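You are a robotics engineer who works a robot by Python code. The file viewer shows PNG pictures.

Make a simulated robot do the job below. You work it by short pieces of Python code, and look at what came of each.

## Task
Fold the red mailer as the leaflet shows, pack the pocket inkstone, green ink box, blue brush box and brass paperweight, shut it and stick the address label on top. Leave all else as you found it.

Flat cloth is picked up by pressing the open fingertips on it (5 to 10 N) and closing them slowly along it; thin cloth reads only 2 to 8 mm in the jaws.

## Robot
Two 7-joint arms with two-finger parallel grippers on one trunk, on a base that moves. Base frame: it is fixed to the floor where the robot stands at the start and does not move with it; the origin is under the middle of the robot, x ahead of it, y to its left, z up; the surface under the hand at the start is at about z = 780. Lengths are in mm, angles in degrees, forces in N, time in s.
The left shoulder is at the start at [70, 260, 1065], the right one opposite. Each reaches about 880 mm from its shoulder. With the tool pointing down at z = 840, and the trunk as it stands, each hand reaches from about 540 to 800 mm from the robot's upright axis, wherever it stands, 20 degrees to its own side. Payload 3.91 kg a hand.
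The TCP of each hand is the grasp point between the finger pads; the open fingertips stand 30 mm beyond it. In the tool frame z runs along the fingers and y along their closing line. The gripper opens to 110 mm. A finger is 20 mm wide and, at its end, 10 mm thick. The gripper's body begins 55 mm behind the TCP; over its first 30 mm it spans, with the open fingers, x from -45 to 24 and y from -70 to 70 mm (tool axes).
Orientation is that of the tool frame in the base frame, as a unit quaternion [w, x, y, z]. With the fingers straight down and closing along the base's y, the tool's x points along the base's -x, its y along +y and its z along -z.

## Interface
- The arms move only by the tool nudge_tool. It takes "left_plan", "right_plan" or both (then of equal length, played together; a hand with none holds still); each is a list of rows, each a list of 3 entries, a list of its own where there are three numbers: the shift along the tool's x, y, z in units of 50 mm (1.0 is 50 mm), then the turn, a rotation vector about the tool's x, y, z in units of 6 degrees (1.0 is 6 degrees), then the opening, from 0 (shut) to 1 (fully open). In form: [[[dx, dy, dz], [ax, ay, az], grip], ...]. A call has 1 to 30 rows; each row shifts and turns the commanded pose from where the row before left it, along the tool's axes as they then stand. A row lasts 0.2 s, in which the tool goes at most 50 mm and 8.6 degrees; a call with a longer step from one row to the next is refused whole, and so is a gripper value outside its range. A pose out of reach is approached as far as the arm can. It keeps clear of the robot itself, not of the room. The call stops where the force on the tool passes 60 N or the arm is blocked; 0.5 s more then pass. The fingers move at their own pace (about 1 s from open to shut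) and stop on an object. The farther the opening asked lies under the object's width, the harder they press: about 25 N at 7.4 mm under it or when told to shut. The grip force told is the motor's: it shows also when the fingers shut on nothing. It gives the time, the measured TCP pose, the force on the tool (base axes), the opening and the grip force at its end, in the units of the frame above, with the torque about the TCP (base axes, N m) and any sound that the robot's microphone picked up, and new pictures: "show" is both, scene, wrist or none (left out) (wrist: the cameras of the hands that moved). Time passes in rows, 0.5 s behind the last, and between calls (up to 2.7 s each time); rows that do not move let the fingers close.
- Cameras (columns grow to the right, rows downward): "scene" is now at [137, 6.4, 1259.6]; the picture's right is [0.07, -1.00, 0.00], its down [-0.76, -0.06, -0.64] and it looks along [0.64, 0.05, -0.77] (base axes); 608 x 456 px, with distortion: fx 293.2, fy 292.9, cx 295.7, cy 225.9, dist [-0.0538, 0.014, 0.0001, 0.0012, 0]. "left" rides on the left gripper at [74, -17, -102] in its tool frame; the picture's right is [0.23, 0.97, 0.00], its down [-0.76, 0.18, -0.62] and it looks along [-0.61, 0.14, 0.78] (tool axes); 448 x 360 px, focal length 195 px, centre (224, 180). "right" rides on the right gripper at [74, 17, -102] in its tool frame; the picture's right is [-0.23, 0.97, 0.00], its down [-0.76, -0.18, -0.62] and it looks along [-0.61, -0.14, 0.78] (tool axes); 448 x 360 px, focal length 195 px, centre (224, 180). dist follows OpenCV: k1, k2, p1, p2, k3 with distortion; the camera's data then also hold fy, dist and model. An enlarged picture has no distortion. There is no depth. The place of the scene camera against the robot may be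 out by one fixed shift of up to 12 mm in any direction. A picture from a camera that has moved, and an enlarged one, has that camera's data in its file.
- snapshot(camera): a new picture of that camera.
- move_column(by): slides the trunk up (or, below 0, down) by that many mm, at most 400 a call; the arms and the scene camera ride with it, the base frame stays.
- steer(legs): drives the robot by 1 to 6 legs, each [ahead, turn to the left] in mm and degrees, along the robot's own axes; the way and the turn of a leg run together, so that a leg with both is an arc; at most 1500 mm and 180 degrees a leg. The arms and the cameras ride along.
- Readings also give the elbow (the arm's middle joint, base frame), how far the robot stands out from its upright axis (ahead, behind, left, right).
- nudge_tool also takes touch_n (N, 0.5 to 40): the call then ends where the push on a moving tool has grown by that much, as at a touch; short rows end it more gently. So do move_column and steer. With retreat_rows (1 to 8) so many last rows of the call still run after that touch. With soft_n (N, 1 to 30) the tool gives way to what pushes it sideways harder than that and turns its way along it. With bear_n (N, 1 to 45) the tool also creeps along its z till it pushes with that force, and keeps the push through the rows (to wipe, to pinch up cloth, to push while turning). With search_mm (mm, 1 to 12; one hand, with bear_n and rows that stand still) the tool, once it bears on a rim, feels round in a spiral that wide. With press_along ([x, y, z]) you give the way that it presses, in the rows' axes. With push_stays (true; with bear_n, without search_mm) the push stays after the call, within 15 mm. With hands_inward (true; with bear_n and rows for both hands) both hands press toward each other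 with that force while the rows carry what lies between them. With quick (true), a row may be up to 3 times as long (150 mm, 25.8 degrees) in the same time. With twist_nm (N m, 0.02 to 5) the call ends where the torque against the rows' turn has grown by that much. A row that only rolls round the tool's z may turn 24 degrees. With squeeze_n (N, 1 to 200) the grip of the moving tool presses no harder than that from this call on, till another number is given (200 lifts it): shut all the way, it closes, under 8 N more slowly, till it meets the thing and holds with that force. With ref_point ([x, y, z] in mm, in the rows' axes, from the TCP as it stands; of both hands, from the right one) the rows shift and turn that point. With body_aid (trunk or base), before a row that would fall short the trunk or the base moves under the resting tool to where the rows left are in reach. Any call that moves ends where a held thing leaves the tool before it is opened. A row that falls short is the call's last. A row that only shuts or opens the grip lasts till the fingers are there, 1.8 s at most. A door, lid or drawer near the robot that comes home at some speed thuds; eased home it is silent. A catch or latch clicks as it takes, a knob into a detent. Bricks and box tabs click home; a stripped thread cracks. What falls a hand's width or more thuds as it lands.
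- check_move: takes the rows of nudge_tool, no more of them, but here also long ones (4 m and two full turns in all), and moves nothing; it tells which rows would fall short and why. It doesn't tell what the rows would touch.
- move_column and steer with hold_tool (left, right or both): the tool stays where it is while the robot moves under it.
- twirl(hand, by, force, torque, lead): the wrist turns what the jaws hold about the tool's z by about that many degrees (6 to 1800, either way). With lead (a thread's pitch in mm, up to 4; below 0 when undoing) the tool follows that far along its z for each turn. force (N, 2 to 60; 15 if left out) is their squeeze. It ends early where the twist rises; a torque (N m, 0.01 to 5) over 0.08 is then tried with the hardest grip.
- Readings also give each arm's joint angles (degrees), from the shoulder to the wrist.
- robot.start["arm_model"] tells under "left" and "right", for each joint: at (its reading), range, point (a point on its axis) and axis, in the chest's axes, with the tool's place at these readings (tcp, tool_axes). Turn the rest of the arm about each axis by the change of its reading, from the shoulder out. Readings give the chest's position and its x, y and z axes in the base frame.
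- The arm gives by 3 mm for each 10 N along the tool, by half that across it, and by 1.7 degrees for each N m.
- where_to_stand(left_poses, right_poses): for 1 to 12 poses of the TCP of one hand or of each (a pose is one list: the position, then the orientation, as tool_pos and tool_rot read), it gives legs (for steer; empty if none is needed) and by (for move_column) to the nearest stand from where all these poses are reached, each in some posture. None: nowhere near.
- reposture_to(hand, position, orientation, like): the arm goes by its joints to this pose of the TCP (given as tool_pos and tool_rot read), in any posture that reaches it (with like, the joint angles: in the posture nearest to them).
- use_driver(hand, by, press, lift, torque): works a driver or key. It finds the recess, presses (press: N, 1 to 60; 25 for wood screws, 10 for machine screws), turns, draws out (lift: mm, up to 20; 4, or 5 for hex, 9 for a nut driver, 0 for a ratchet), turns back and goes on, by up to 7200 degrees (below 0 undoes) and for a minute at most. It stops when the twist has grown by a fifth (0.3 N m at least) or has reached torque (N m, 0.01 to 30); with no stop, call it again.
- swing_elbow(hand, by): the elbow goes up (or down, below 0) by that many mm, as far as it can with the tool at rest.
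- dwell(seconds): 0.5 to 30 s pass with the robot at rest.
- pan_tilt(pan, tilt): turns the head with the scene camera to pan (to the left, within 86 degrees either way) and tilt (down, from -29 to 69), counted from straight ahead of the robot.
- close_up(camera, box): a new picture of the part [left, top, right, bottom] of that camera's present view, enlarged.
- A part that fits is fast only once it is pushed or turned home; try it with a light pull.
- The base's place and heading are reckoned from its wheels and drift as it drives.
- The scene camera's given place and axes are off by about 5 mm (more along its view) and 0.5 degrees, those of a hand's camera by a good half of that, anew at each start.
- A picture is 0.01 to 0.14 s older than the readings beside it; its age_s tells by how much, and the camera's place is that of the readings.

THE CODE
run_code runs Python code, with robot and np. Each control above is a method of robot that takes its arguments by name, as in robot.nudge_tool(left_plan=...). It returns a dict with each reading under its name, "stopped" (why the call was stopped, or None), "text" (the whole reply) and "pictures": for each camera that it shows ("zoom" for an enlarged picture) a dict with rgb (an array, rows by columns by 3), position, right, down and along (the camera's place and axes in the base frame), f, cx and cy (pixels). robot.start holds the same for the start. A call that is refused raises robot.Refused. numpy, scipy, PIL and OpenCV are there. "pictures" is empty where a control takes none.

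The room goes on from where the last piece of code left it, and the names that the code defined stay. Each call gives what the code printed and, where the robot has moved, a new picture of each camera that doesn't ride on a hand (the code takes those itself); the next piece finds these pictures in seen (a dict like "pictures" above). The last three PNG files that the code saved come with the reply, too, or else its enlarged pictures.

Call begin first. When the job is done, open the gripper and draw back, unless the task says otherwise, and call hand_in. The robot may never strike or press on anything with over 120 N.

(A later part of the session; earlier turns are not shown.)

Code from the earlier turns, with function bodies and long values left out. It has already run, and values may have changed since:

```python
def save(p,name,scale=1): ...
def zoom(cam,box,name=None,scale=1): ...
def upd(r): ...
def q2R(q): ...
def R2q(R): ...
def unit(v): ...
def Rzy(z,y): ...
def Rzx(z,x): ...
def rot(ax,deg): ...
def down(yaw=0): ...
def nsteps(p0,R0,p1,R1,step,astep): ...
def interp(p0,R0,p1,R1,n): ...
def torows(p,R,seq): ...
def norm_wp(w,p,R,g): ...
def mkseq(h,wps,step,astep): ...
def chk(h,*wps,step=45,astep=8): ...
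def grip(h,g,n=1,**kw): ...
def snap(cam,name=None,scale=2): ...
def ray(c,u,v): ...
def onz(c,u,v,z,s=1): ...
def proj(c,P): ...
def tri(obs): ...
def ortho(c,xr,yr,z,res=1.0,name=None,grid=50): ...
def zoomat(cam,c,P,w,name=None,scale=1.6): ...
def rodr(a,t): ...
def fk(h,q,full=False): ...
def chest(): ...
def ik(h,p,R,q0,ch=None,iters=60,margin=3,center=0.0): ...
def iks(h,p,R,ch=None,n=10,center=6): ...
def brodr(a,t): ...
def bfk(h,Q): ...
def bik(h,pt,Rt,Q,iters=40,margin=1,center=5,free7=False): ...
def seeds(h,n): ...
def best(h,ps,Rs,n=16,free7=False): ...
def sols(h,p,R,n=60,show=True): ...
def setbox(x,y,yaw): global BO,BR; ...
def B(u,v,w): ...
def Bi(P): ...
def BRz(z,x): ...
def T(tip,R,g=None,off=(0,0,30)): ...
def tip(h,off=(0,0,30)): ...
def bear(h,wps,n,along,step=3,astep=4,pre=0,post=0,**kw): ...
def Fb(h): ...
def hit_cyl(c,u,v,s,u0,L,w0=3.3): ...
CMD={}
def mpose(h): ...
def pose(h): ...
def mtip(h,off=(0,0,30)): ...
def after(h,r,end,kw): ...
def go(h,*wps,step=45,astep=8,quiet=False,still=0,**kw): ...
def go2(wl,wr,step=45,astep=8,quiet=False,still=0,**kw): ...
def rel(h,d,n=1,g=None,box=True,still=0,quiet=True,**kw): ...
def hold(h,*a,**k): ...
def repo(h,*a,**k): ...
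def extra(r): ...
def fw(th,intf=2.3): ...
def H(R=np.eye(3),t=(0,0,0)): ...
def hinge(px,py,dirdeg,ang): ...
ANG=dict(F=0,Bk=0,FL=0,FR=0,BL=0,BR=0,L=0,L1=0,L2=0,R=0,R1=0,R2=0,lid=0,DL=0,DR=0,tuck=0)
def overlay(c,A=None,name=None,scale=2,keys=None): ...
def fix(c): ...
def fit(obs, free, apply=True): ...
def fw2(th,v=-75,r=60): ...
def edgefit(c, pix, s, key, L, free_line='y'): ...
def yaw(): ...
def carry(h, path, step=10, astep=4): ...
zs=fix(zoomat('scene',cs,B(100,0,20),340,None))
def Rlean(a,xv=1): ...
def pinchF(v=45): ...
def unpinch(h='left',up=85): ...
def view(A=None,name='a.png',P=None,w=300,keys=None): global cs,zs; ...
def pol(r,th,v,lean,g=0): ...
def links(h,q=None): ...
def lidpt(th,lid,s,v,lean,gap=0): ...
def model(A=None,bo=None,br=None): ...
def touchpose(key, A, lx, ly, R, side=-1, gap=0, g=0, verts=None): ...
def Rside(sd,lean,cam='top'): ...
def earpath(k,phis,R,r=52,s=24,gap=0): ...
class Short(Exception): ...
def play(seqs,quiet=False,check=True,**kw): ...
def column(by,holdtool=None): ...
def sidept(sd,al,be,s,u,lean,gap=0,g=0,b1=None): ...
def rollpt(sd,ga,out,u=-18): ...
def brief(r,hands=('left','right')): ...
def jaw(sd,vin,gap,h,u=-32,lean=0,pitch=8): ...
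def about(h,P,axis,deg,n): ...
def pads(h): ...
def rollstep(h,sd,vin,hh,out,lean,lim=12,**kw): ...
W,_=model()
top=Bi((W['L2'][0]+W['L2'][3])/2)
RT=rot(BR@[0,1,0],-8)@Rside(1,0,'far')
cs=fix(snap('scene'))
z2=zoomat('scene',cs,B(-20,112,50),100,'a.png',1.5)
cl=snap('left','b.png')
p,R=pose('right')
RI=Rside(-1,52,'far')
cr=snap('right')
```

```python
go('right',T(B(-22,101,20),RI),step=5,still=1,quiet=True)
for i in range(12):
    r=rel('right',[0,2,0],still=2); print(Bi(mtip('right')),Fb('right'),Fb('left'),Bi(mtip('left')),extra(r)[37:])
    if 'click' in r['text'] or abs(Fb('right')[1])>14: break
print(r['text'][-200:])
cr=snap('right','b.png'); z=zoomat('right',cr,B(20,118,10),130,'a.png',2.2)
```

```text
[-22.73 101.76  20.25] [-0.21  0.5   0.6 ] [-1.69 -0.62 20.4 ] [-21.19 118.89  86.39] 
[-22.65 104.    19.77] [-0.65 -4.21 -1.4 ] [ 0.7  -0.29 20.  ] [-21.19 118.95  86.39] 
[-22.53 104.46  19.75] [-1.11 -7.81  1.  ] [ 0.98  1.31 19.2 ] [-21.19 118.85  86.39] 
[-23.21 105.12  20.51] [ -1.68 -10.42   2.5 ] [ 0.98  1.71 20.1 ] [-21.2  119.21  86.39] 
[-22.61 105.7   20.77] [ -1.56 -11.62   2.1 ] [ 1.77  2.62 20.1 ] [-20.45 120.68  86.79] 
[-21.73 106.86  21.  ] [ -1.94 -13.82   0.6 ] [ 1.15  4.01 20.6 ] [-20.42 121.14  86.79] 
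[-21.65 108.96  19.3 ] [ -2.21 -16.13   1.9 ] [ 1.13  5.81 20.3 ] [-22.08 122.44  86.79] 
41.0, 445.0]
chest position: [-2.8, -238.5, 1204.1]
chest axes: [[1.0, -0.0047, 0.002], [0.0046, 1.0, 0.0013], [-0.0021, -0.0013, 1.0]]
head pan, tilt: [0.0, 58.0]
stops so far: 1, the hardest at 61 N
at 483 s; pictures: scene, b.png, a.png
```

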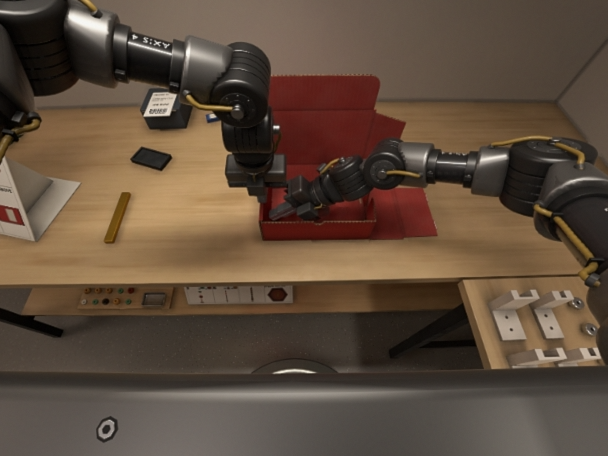

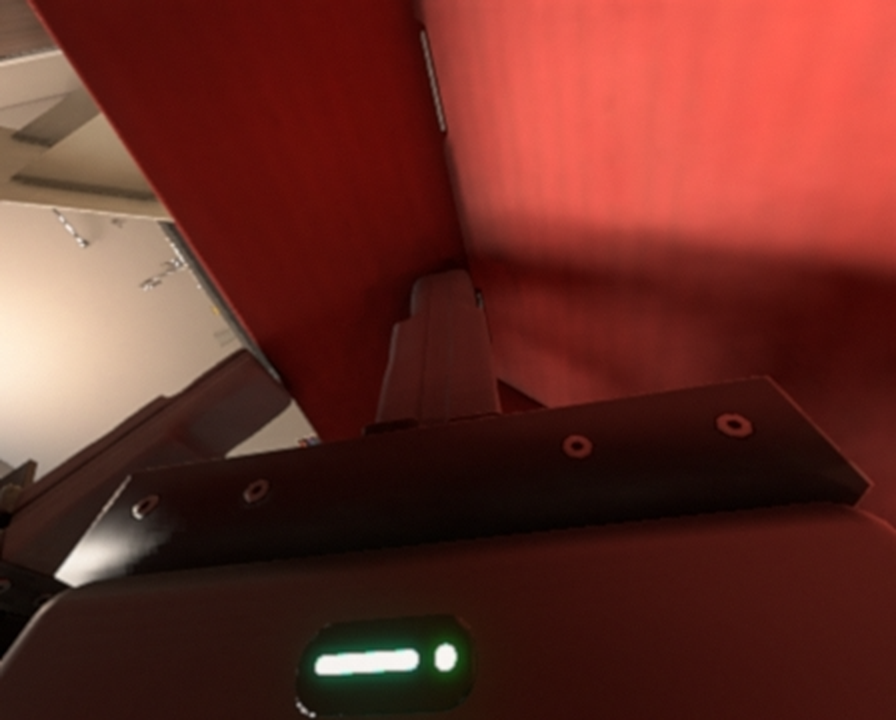

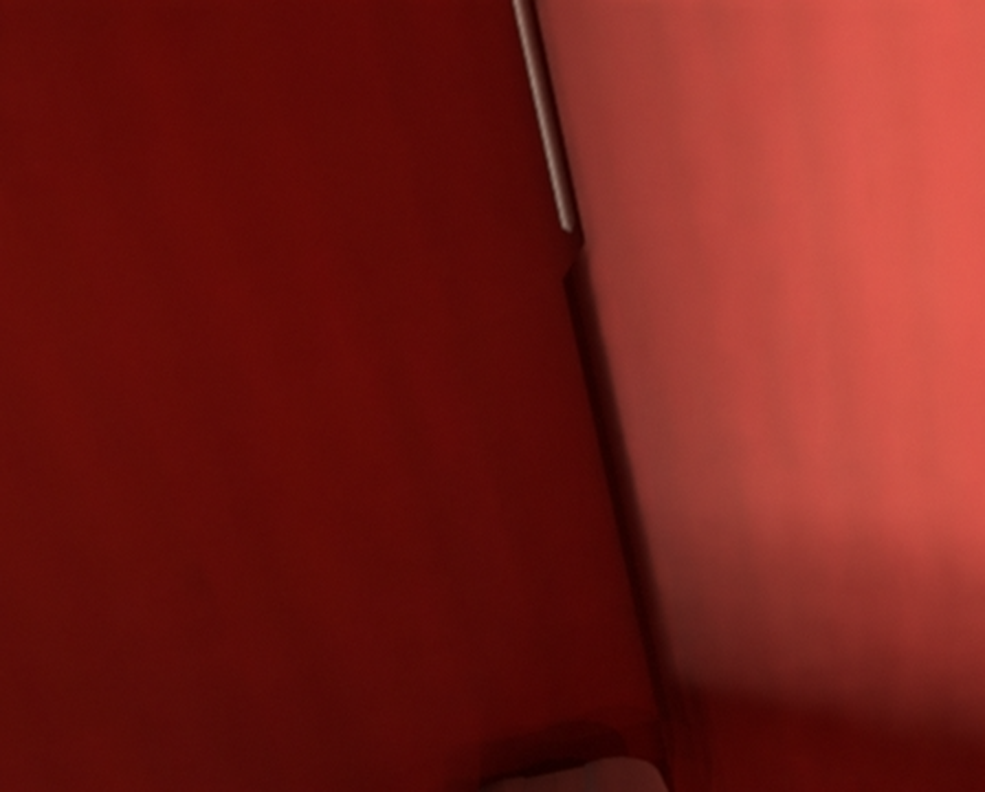

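```python
def st(r): print('R',Bi(mtip('right')),Fb('right'),' L',Bi(mtip('left')),Fb('left'),extra(r)[37:])
for i in range(8):
    if abs(Fb('right')[1])<4: break
    r=rel('right',[0,-2,0],still=2); st(r)
for i in range(8):
    if Fb('left')[2]<8: break
    r=rel('left',[0,0,1.5],still=2); st(r)
cr=snap('right'); z=zoomat('right',cr,B(35,118,5),90,'a.png',1.6)
for i in range(10):
    r=rel('right',[0,1.5,0],still=2); st(r)
    if 'click' in r['text'] or abs(Fb('right')[1])>5: break
cr=snap('right'); z=zoomat('right',cr,B(35,118,5),90,'b.png',1.6)
```

```text
R [-21.73 108.81  19.37] [ -3.86 -11.85   2.1 ]  L [-21.97 122.38  86.79] [ 1.03  6.11 20.8 ] 
R [-21.63 108.61  19.37] [ -1.97 -11.22   1.7 ]  L [-21.97 122.38  86.79] [ 1.63  5.62 19.4 ] 
R [-21.23 106.47  19.8 ] [-2.04 -4.72  0.8 ]  L [-22.03 122.48  86.89] [-0.06  4.7  21.2 ] 
R [-21.23 106.1   19.85] [-1.55 -3.92 -0.1 ]  L [-22.09 122.22  86.88] [ 0.35  3.9  20.4 ] 
R [-21.23 106.    19.85] [-0.96 -3.21  0.5 ]  L [-21.68 121.42  86.38] [-0.25  4.1  18.4 ] 
R [-21.23 106.    19.85] [-1.36 -3.12  0.9 ]  L [-21.68 121.52  86.48] [-0.02  1.6  16.2 ] 
R [-21.23 106.    19.85] [-1.37 -2.92 -0.7 ]  L [-21.62 121.4   86.49] [ 0.97  2.61 12.9 ] 
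R [-21.18 106.05  19.91] [-1.36 -3.32  0.4 ]  L [-21.58 121.63  86.58] [0.78 2.01 9.1 ] 
R [-21.19 106.25  19.91] [-2.17 -2.53  1.5 ]  L [-21.59 121.73  86.68] [0.37 2.1  6.7 ] 
R [-21.04 106.9   19.85] [-2.83 -5.63  2.1 ]  L [-21.79 122.23  87.28] [0.66 3.21 6.1 ]
at 490 s; pictures: scene, a.png, b.png
```

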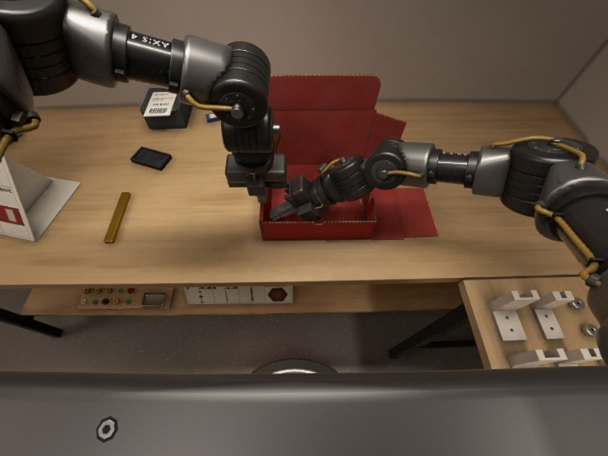

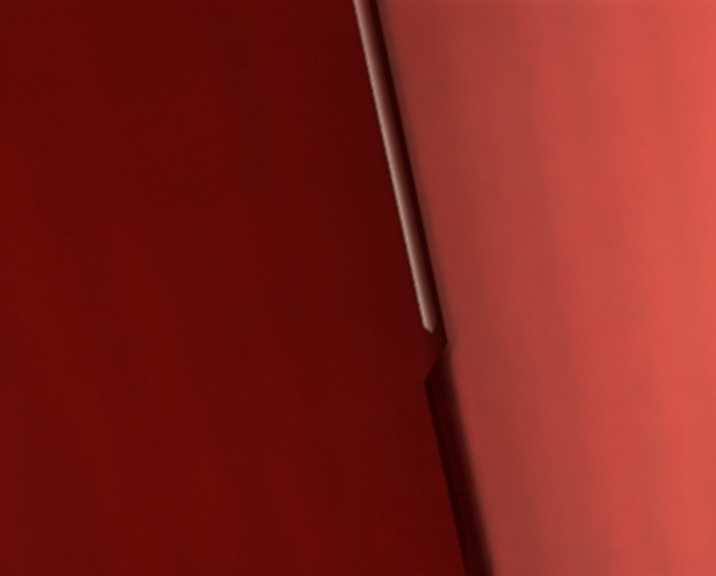

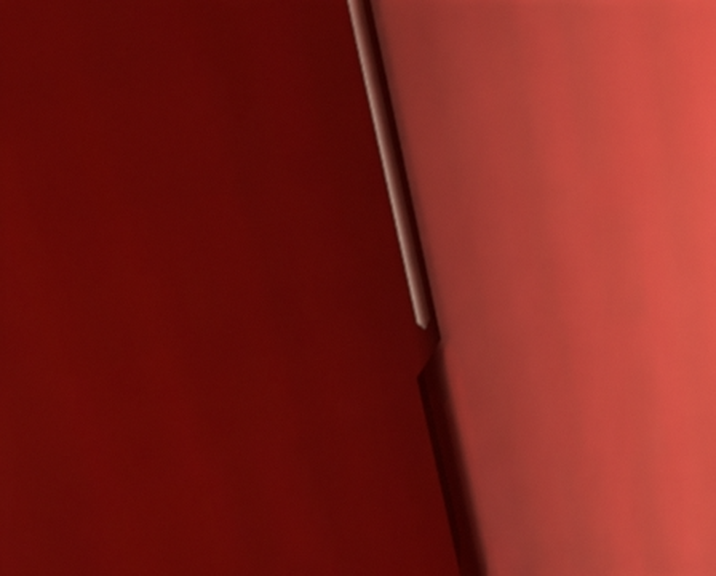

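```python
r=rel('right',[0,-3,0],still=2); st(r)
RT20=rot(BR@[0,1,0],-8)@Rside(1,20,'far')
CMD.pop('left',None)
go('left',T(B(-21.5,124,95),RT),T(B(-21.5,128,95),RT20),step=5,still=1,quiet=True)
r=go('left',T(B(-21.5,127.5,80),RT20),step=2,touch_n=4); st(r)
for i in range(8):
    r=rel('left',[0,0,-2],still=1)
    if Fb('left')[2]>24: break
st(r)
for i in range(12):
    r=rel('right',[0,1.5,0],still=2); st(r)
    if 'click' in r['text'] or abs(Fb('right')[1])>16: break
cr=snap('right'); z=zoomat('right',cr,B(35,118,5),90,'b.png',1.6)
cs=fix(snap('scene')); z2=zoomat('scene',cs,B(-20,112,50),100,'a.png',1.5)
```

```text
R [-22.9  105.99  19.37] [-0.3 -0.1 -0.3]  L [-21.79 122.06  87.28] [-0.81  0.79  7.  ] 
t=495 left tipB=[-21.6 127.4  85. ] zB=[ 0.13 -0.34 -0.93] FB=[-0.9  0.5  0.2] gap=0.1 gf=19 J=[  94   24 -110  106  -50   -6  -12]
   stopped in row 7 (left hand): the force on the tool changed by as much as was asked; the commanded pose now lies on the row's line, as far along as the tool got
R [-22.7  105.9   19.07] [ 0.3  0.4 -1.2]  L [-21.55 127.39  85.  ] [-0.91  0.49  0.2 ] | stopped in row 7 (left hand): the force on the tool changed by as much as was asked; the commanded pose now lies on the row's line, as far along as the tool got
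R [-24.83 104.87  19.97] [ 1.   -0.29 -0.5 ]  L [-21.04 127.2   84.38] [ 0.07  2.3  24.7 ] 
R [-22.99 107.03  20.81] [ 0.02 -1.8   0.1 ]  L [-21.09 127.2   84.28] [-0.63  2.89 25.2 ] 
R [-22.48 107.35  20.7 ] [ 0.73 -2.19  0.5 ]  L [-21.1  127.2   84.28] [-1.13  2.69 25.8 ] 
R [-21.84 108.72  20.16] [-2.54 -5.13  1.  ]  L [-21.1  127.25  84.35] [-0.35  3.9  24.7 ] 
R [-21.85 108.86  20.21] [-0.53 -6.01  1.1 ]  L [-21.1  127.25  84.25] [-0.74  3.29 24.6 ] 
R [-22.18 108.75  21.3 ] [-2.31 -7.83  1.8 ]  L [-21.09 127.25  84.35] [ 0.05  4.4  25.6 ] 
R [-22.15 110.45  21.31] [-0.31 -7.4   1.4 ]  L [-21.1  127.25  84.35] [-0.13  2.6  24.9 ] 
R [-23.12 110.71  21.06] [-0.2 -8.6  1. ]  L [-21.09 127.41  84.33] [ 0.54  5.31 24.1 ] 
R [-23.26 110.84  21.  ] [ -2.87 -11.33   3.7 ]  L [-21.03 127.41  84.34] [ 1.53  5.52 24.6 ] 
R [-20.91 115.07  20.9 ] [ 0.31 -9.6   2.5 ]  L [-21.03 127.51  84.34] [ 0.64  4.71 24.  ] 
R [-20.93 115.37  20.9 ] [ -1.26 -11.62   3.2 ]  L [-21.09 127.46  84.21] [ 0.34  5.4  25.  ] 
R [-23.22 114.24  20.9 ] [ -1.44 -13.82   4.3 ]  L [-21.03 127.47  84.22] [ 0.33  6.1  25.1 ] 
R [-23.22 114.54  20.9 ] [ -1.4  -16.42   4.6 ]  L [-21.02 127.47  84.22] [ 0.33  5.5  24.5 ]
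at 507 s; pictures: scene, b.png, a.png
```

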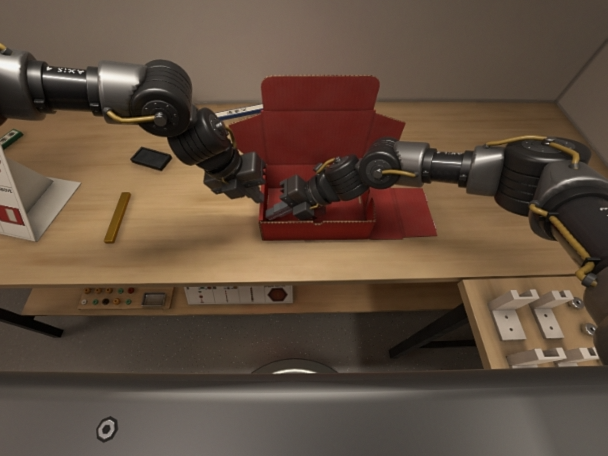

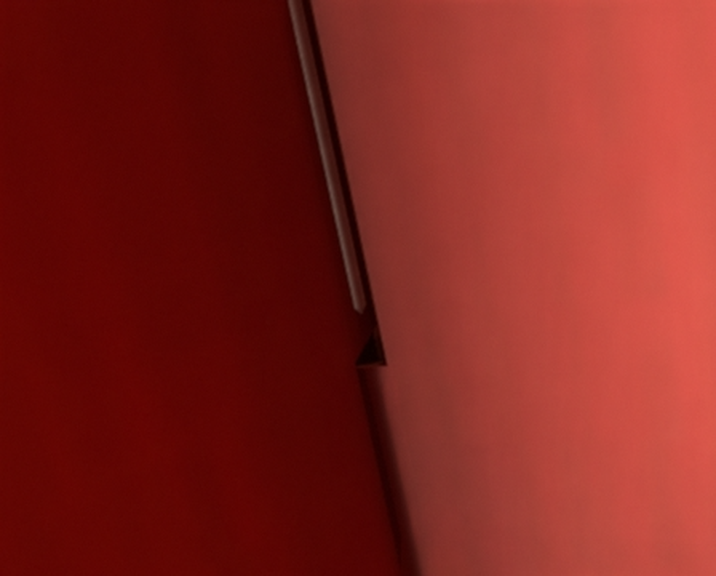

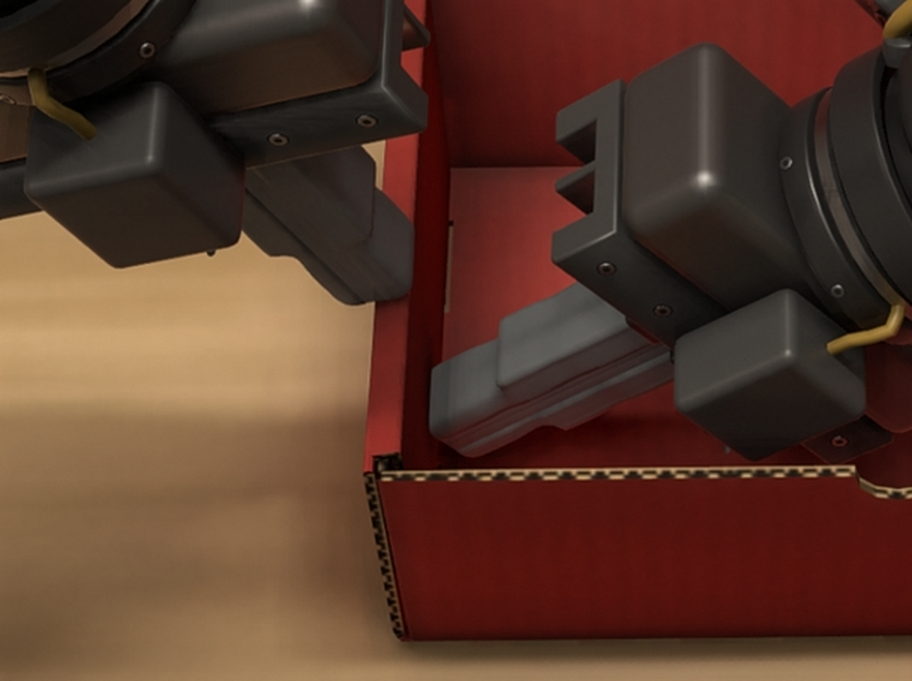

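```python
for i in range(10):
    if abs(Fb('right')[1])<4: break
    r=rel('right',[0,-2,0],still=2)
st(r)
CMD.pop('left',None)
r=go('left',T(B(-21.5,127,88),RT20),T(B(-21.5,126,95),RT20),step=3,still=1,quiet=True); st(r)
cr=snap('right'); z=zoomat('right',cr,B(35,118,5),90,'a.png',1.6)
go('left',T(B(-21.5,123,95),RT),step=5,still=1,quiet=True)
r=go('left',T(B(-21.5,123,80),RT),step=2,touch_n=4,quiet=True); st(r)
for i in range(9):
    r=rel('left',[0,0,-2],still=2); st(r)
    if Fb('left')[2]>32 or 'click' in r['text']: break
cr=snap('right'); z=zoomat('right',cr,B(35,118,5),90,'b.png',1.6)
cs=fix(snap('scene')); z2=zoomat('scene',cs,B(-20,112,50),100,'c.png',1.5)
```

```text
R [-21.45 114.45  20.71] [ 0.64 -3.49  1.9 ]  L [-21.   127.45  84.15] [-0.14  3.5  24.4 ] 
R [-21.5  114.45  20.61] [-1.56 -3.42  2.3 ]  L [-21.26 127.49  84.67] [1.27 2.12 1.9 ] 
t=513 left tipB=[-21.5 124.8  86.6] zB=[ 0.13  0.01 -0.99] FB=[-0.4  2.1  1.7] gap=0.1 gf=19 J=[  99    7 -113   99  -68   -2    0]
   stopped in row 3 (left hand): the force on the tool changed by as much as was asked; the commanded pose now lies on the row's line, as far along as the tool got
R [-21.32 114.01  20.27] [ 0.01 -1.   -0.8 ]  L [-21.48 124.79  86.57] [-0.43  2.1   1.7 ] | stopped in row 3 (left hand): the force on the tool changed by as much as was asked; the commanded pose now lies on the row's line, as far along as the tool got
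R [-21.42 114.01  20.47] [ 1.73 -2.48 -0.9 ]  L [-22.43 124.38  87.06] [-3.03  2.26  5.4 ] 
R [-21.42 114.01  20.47] [ 1.12 -1.29 -0.6 ]  L [-22.41 124.28  86.88] [-0.14  3.3   9.5 ] 
R [-21.69 114.01  20.47] [ 0.52 -1.59 -1.2 ]  L [-22.41 124.18  86.58] [-0.84  3.29 14.3 ] 
R [-22.08 113.3   20.87] [ 0.72 -1.89 -1.6 ]  L [-22.9  123.27  85.18] [-0.75  3.99 19.4 ] , the hardest at 61 N
at 516 s; pictures: scene, a.png, b.png, c.png
```

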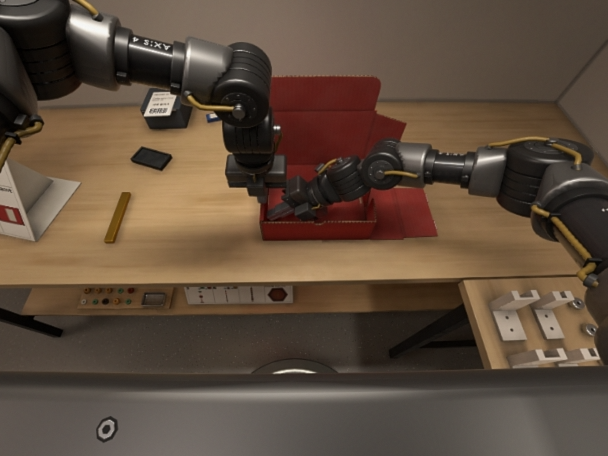

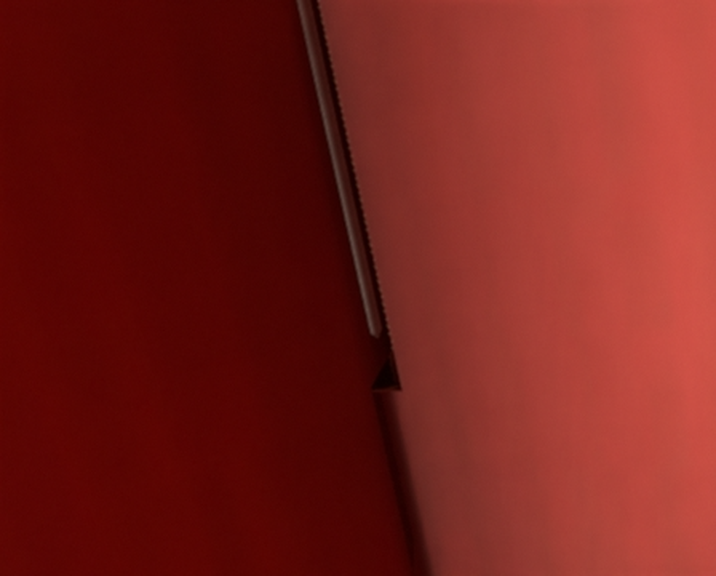

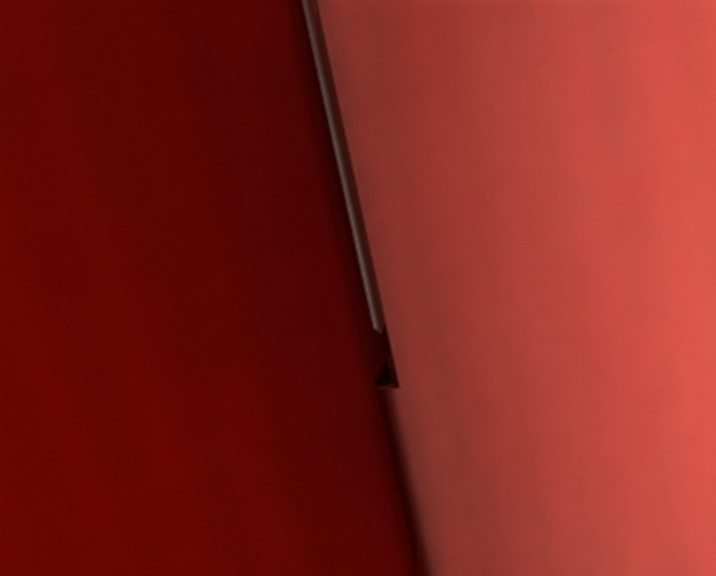

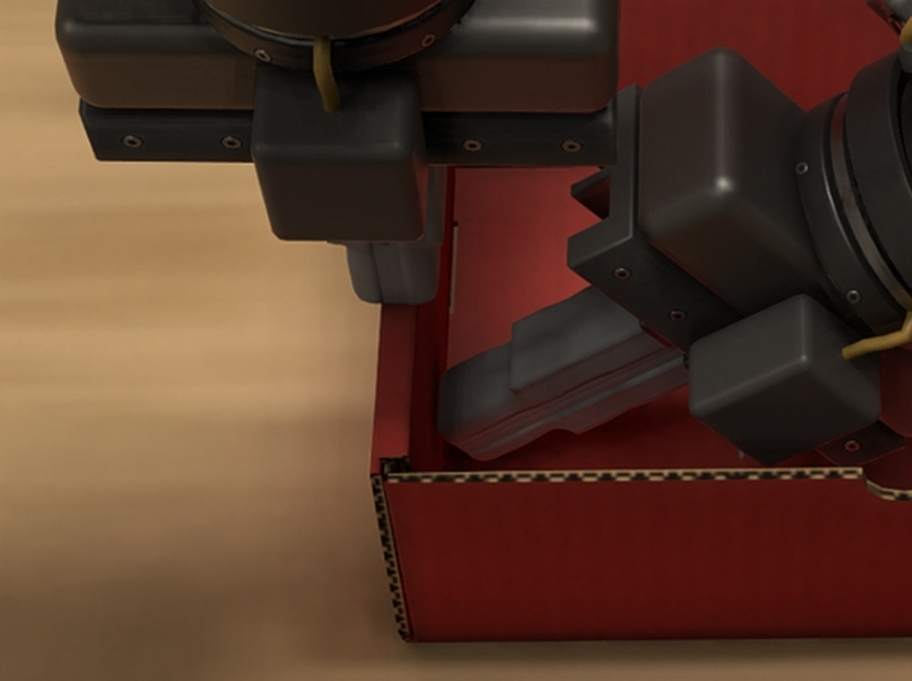

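```python
print(extra(r))
def extra(r):
    known=('t:','left_','right_','trunk travel','robot x','stands out','chest ','head pan','left joints allow','right joints allow','stops so far')
    return ' | '.join(l[:120] for l in r['text'].split('\n') if not l.startswith(known))
def st(r): print('R',Bi(mtip('right')),Fb('right'),' L',Bi(mtip('left')),Fb('left'),extra(r))
for i in range(3):
    r=rel('left',[0,0,-1.5],still=2); st(r)
r=rel('right',[0,-15,0],n=3,still=1); st(r)
CMD.pop('left',None)
r=go('left',T(B(-21.5,124,110),RT),step=8,still=2,quiet=True); st(r)
cr=snap('right'); z=zoomat('right',cr,B(35,118,5),90,'b.png',1.6)
go('left',T(B(-40,150,150),RT),quiet=True)
go('right',T(B(-22,50,60),RI),T(B(-22,0,115),RI),T(B(-30,-150,170),RI),quiet=True)
view(dict(L=90,L1=90,L2=90,Bk=85,lid=6),'a.png',P=B(0,0,90),w=280);
```

```text
heard: click, click | stops so far: 1, the hardest at 61 N
R [-22.18 113.3   20.97] [ 1.42 -1.38 -1.  ]  L [-22.9  123.27  85.08] [ 0.25  4.5  21.2 ] 
R [-22.48 113.3   21.17] [ 0.93 -2.29 -0.9 ]  L [-22.9  123.21  84.98] [-0.25  4.   25.2 ] 
R [-21.78 113.61  20.67] [ 2.23 -2.67 -2.1 ]  L [-22.9  123.21  84.68] [-2.55  3.97 28.3 ] 
R [-22.35 100.03  20.31] [ 0.6  -0.19 -0.1 ]  L [-21.91 123.82  84.78] [-1.24  3.19 26.8 ] 
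R [-19.9   99.26  20.31] [-0.8   0.29 -0.6 ]  L [-22.43 123.7   97.56] [ 1.2   0.01 -0.4 ]
at 524 s; pictures: scene, b.png, a.png
```

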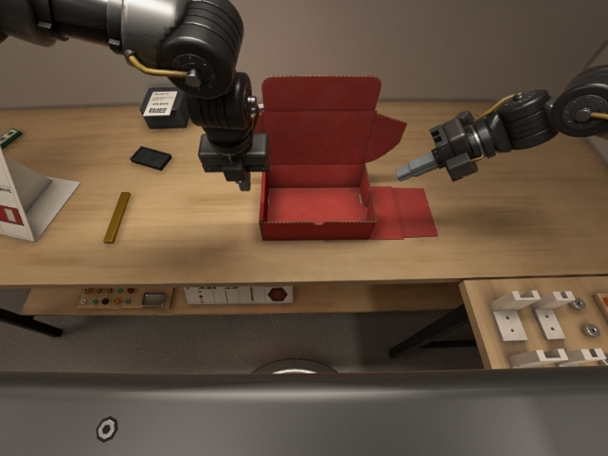

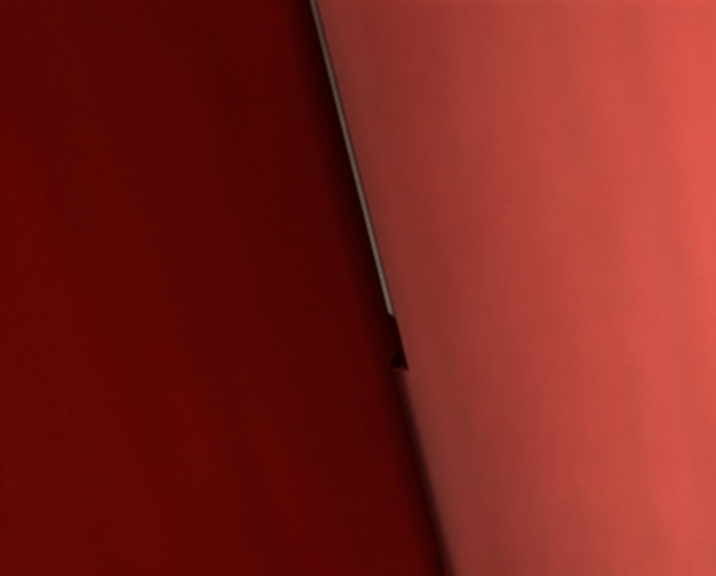

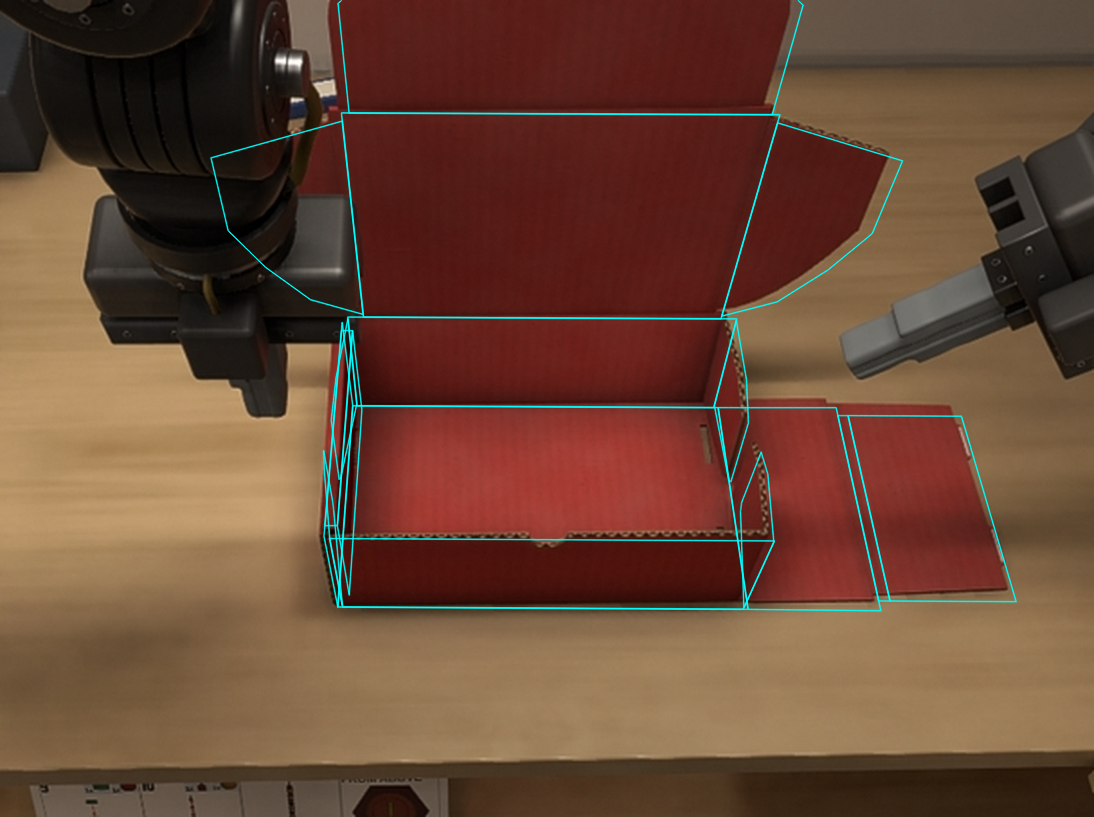

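```python
ANG.update(L=90,L1=90,L2=90,Bk=85,lid=6,FL=90,BL=90)
SOFF=np.array([-4.0,-8.5,0]); zs['position']=zs['position']+np.array([0,-3.5,0])
fit([(zs,1006,589,1.8,'R2',1),(zs,950,406,1.8,'R2',2),(zs,874,599,1.8,'R',1),(zs,766,533,1.8,'F',2),(zs,727,313,1.8,'Bk',1),(zs,707,402,1.8,'base',1),(zs,770,104,1.8,'lid',1),(zs,331,107,1.8,'lid',2),(zs,889,153,1.8,'DR',4),(zs,335,603,1.8,'base',3)],['x','y','yaw','F','Bk','lid'])
cr=snap('right'); overlay(cr,None,'b.png')
RT=rot(BR@[0,1,0],-8)@Rside(1,0,'far')
go('left',T(B(-28,123.5,115),RT,34/110),still=2,quiet=True)
cl=snap('left'); overlay(cl,None,'c.png');
```

```text
{'x': 542.8, 'y': -296.0, 'yaw': 0.2, 'F': 88.5, 'Bk': 86.3, 'lid': 3.6} res [0.7 0.3 0.7 0.7 0.2 1.8 1.6 0.5 1.  1.3]
at 526 s; pictures: scene, b.png, c.png
```

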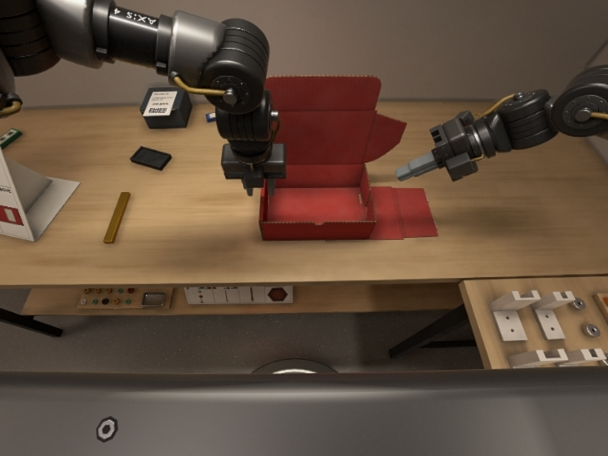

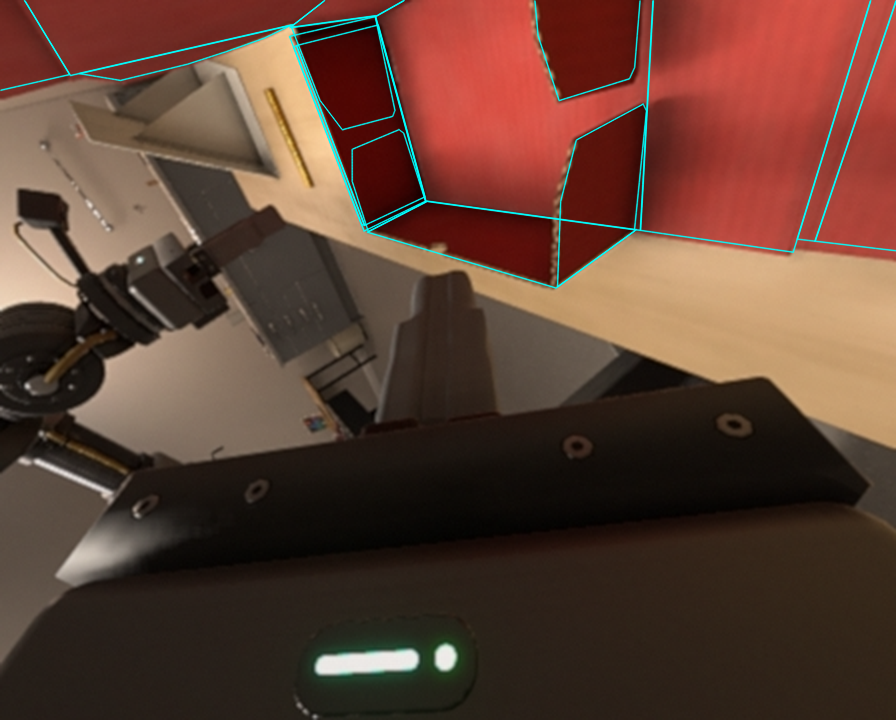

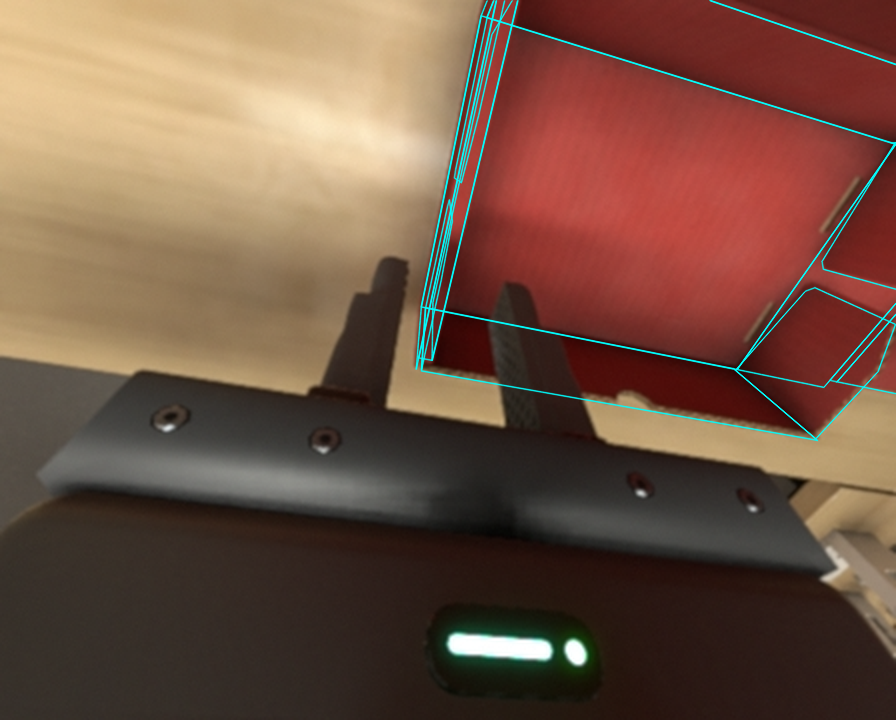

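```python
RPin=BRz([0,0,-1],[0,1,0])
go('left',T(B(-80,60,125),RPin,32/110),still=2,quiet=True); CMD.pop('left',None)
go('left',T(B(-80.5,60,40),RPin),step=25,still=1,quiet=True)
go('left',T(B(-80.5,60,14),RPin),step=10,still=1,quiet=True)
grip('left',0)
RS=Rside(-1,58,'far')
go('right',T(B(-40,-300,120),RS),T(B(-50,-330,70),RS),quiet=True,still=1); CMD.pop('right',None)
go('right',T(B(-50,-322,27),RS),step=15,still=2)
PL0=pose('left')
rel('left',[0,0,62],n=7,still=3,quiet=False)
cr=snap('right','c.png')
view(None,'b.png',P=B(20,-80,60),w=330);
```

```text
t=532 left tipB=[-81.4  59.   15.1] zB=[-0. -0. -1.] FB=[-0.4  0.2 -0.5] gap=2.7 gf=25 J=[  92   -3 -117   92  -62    1   96]
t=535 right tipB=[ -50.  -321.4   27.7] zB=[-0.    0.85 -0.53] FB=[-0.8 -0.2  0.3] gap=0.0 gf=19 J=[  73   59 -108   69  -37   59  -67]
t=537 left tipB=[-81.7  59.7  76.7] zB=[-0.  0. -1.] FB=[ 1.3  0.6 -0.9] gap=2.7 gf=25 J=[  98   -2 -112   97  -67    6   99]
at 537 s; pictures: scene, c.png, b.png
```

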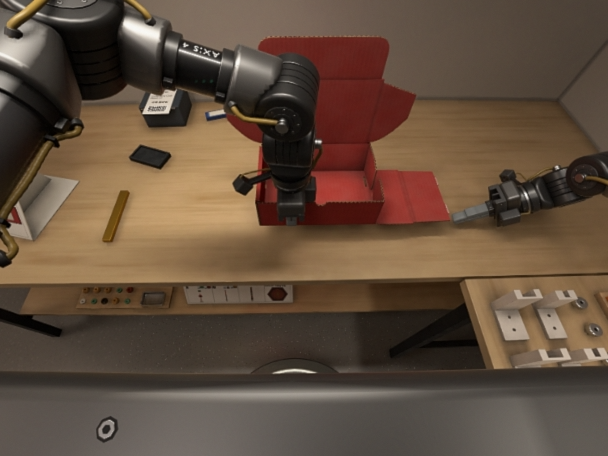

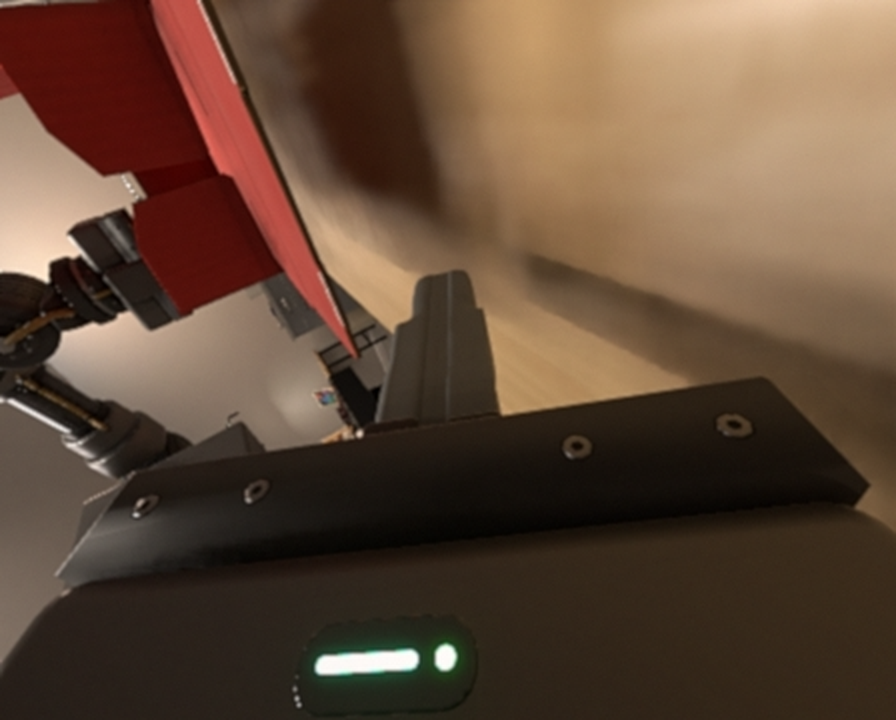

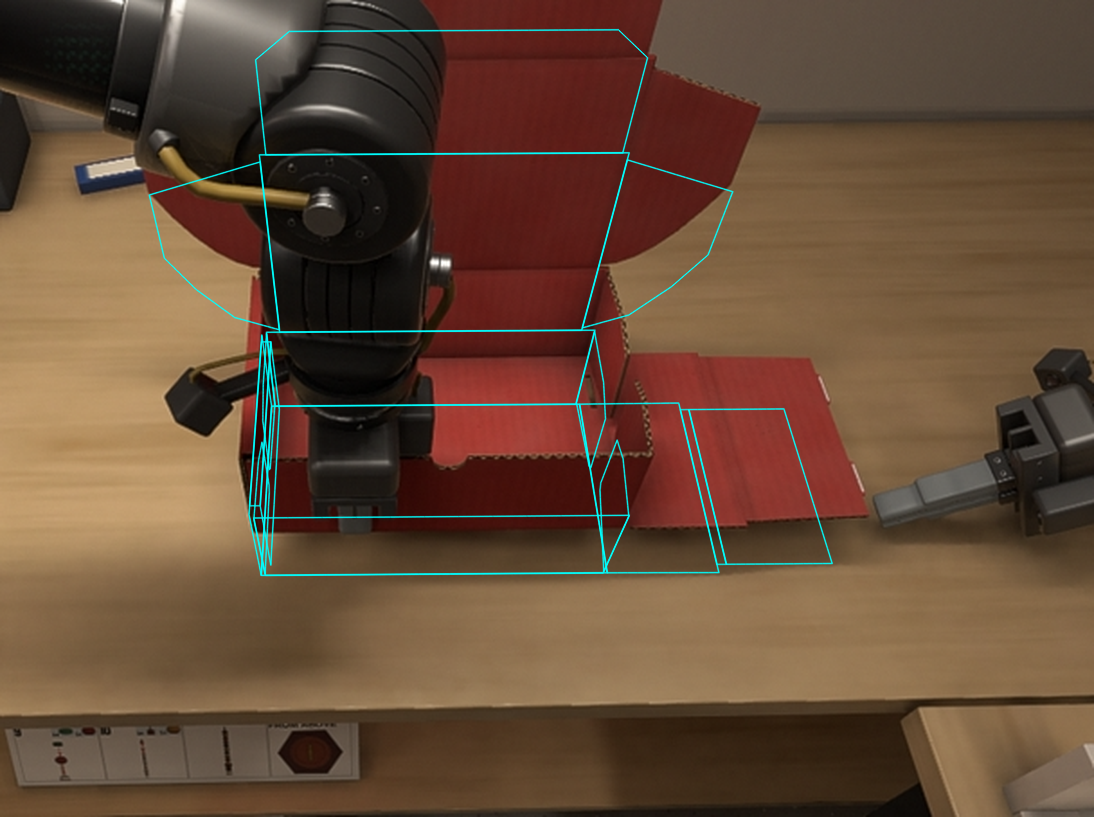

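```python
go('right',T(B(-45,-273,25),RS),step=10,still=1)
go('left',(PL0[0]+np.array([0,0,0.5]),PL0[1]),step=8,still=2)
hold('left',12)
def gosafe(h,wps,chunk=3,lim=9,**kw):
    for i in range(0,len(wps),chunk):
        r=go(h,*wps[i:i+chunk],quiet=True,still=1,**kw); F=Fb(h); print(Bi(mtip(h)),F,extra(r))
        if np.linalg.norm(F)>lim: raise Short('force')
pa=[sidept(-1,al,np.interp(al,[15,35],[4,16]),55,np.interp(al,[20,80],[-45,-25]),58) for al in range(16,91,5)]
gosafe('right',pa,chunk=5,step=15)
view(dict(R=86,R1=9,R2=7),'b.png',P=B(0,-90,70),w=220)
cr=snap('right'); overlay(cr,dict(R=86,R1=9,R2=7),'c.png');
```

```text
t=539 right tipB=[ -44.3 -271.8   25.5] zB=[-0.    0.85 -0.53] FB=[-0.2  0.3  0.2] gap=0.0 gf=18 J=[  70   58 -103   76  -35   51  -61]
t=541 left tipB=[-78.3  59.9  15.3] zB=[ 0.01 -0.   -1.  ] FB=[0.8 0.4 0.4] gap=2.7 gf=25 J=[  92   -3 -117   92  -63    0   95]
t=542 left tipB=[-78.2  59.8  14. ] zB=[ 0.01  0.   -1.  ] FB=[-0.6  1.9 11.1] gap=2.7 gf=25 J=[  91   -3 -117   92  -63    0   95]
[ -41.18 -241.17   90.89] [-0.1 -1.5 -0.7] 
[ -31.4  -188.18  131.37] [-0.1 -1.7  0. ] 
[ -24.12 -125.8   145.47] [-0.3 -0.7  0.6]
at 548 s; pictures: scene, b.png, c.png
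```

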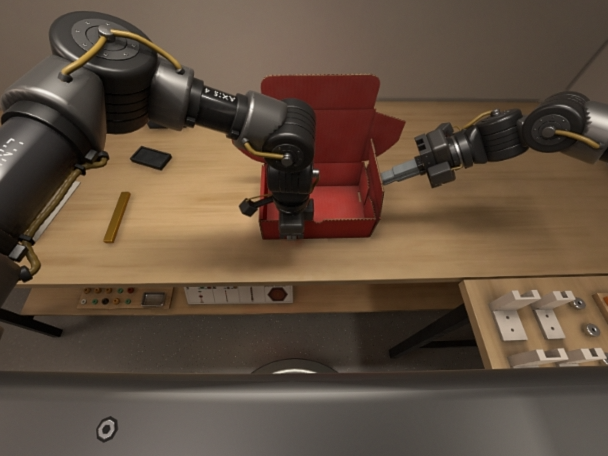

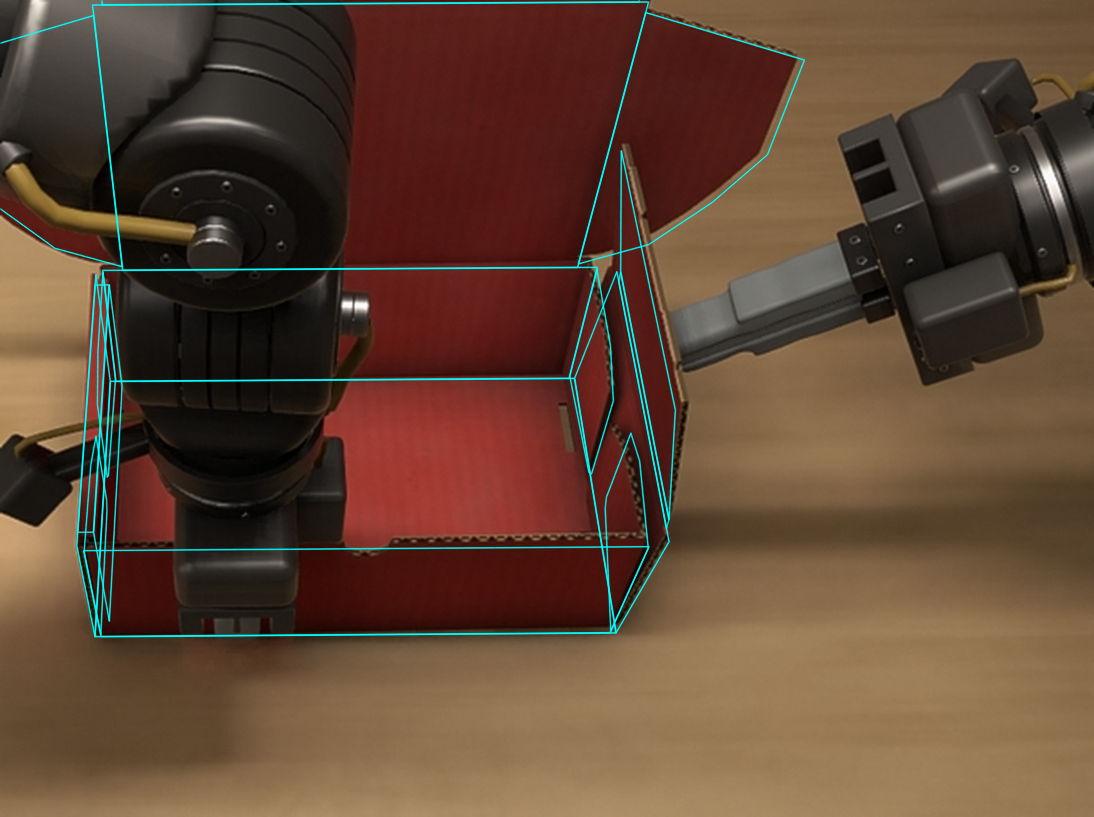

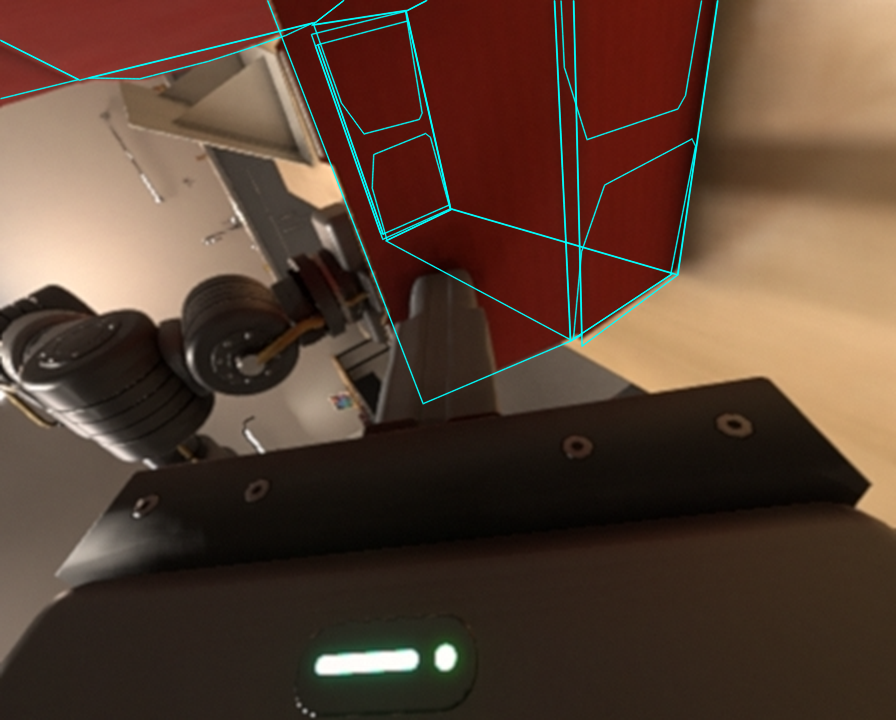

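```python
P=B(2.5,0.5,0); setbox(P[0],P[1],0.3)
pb=[sidept(-1,90.5,be,np.interp(be,[16,80],[55,50]),-27,float(np.clip(90-be,10,58)),b1=be*0.62) for be in range(18,81,4)]
gosafe('right',pb,chunk=4,step=15)
view(dict(R=90,R1=48,R2=30),'b.png',P=B(0,-90,70),w=200)
z2=zoomat('scene',cs,B(-76,-120,75),60,'a.png',1.5)
```

```text
[ -26.52 -101.03  137.15] [ 0.09 -1.    1.7 ] 
[-26.1  -85.92 128.18] [-0.21 -1.3   1.6 ] 
[-24.5  -77.69 115.69] [-0.51 -1.3   2.3 ] 
[-26.34 -71.08 101.14] [2.4  0.59 2.9 ]
at 553 s; pictures: scene, b.png, a.png
```

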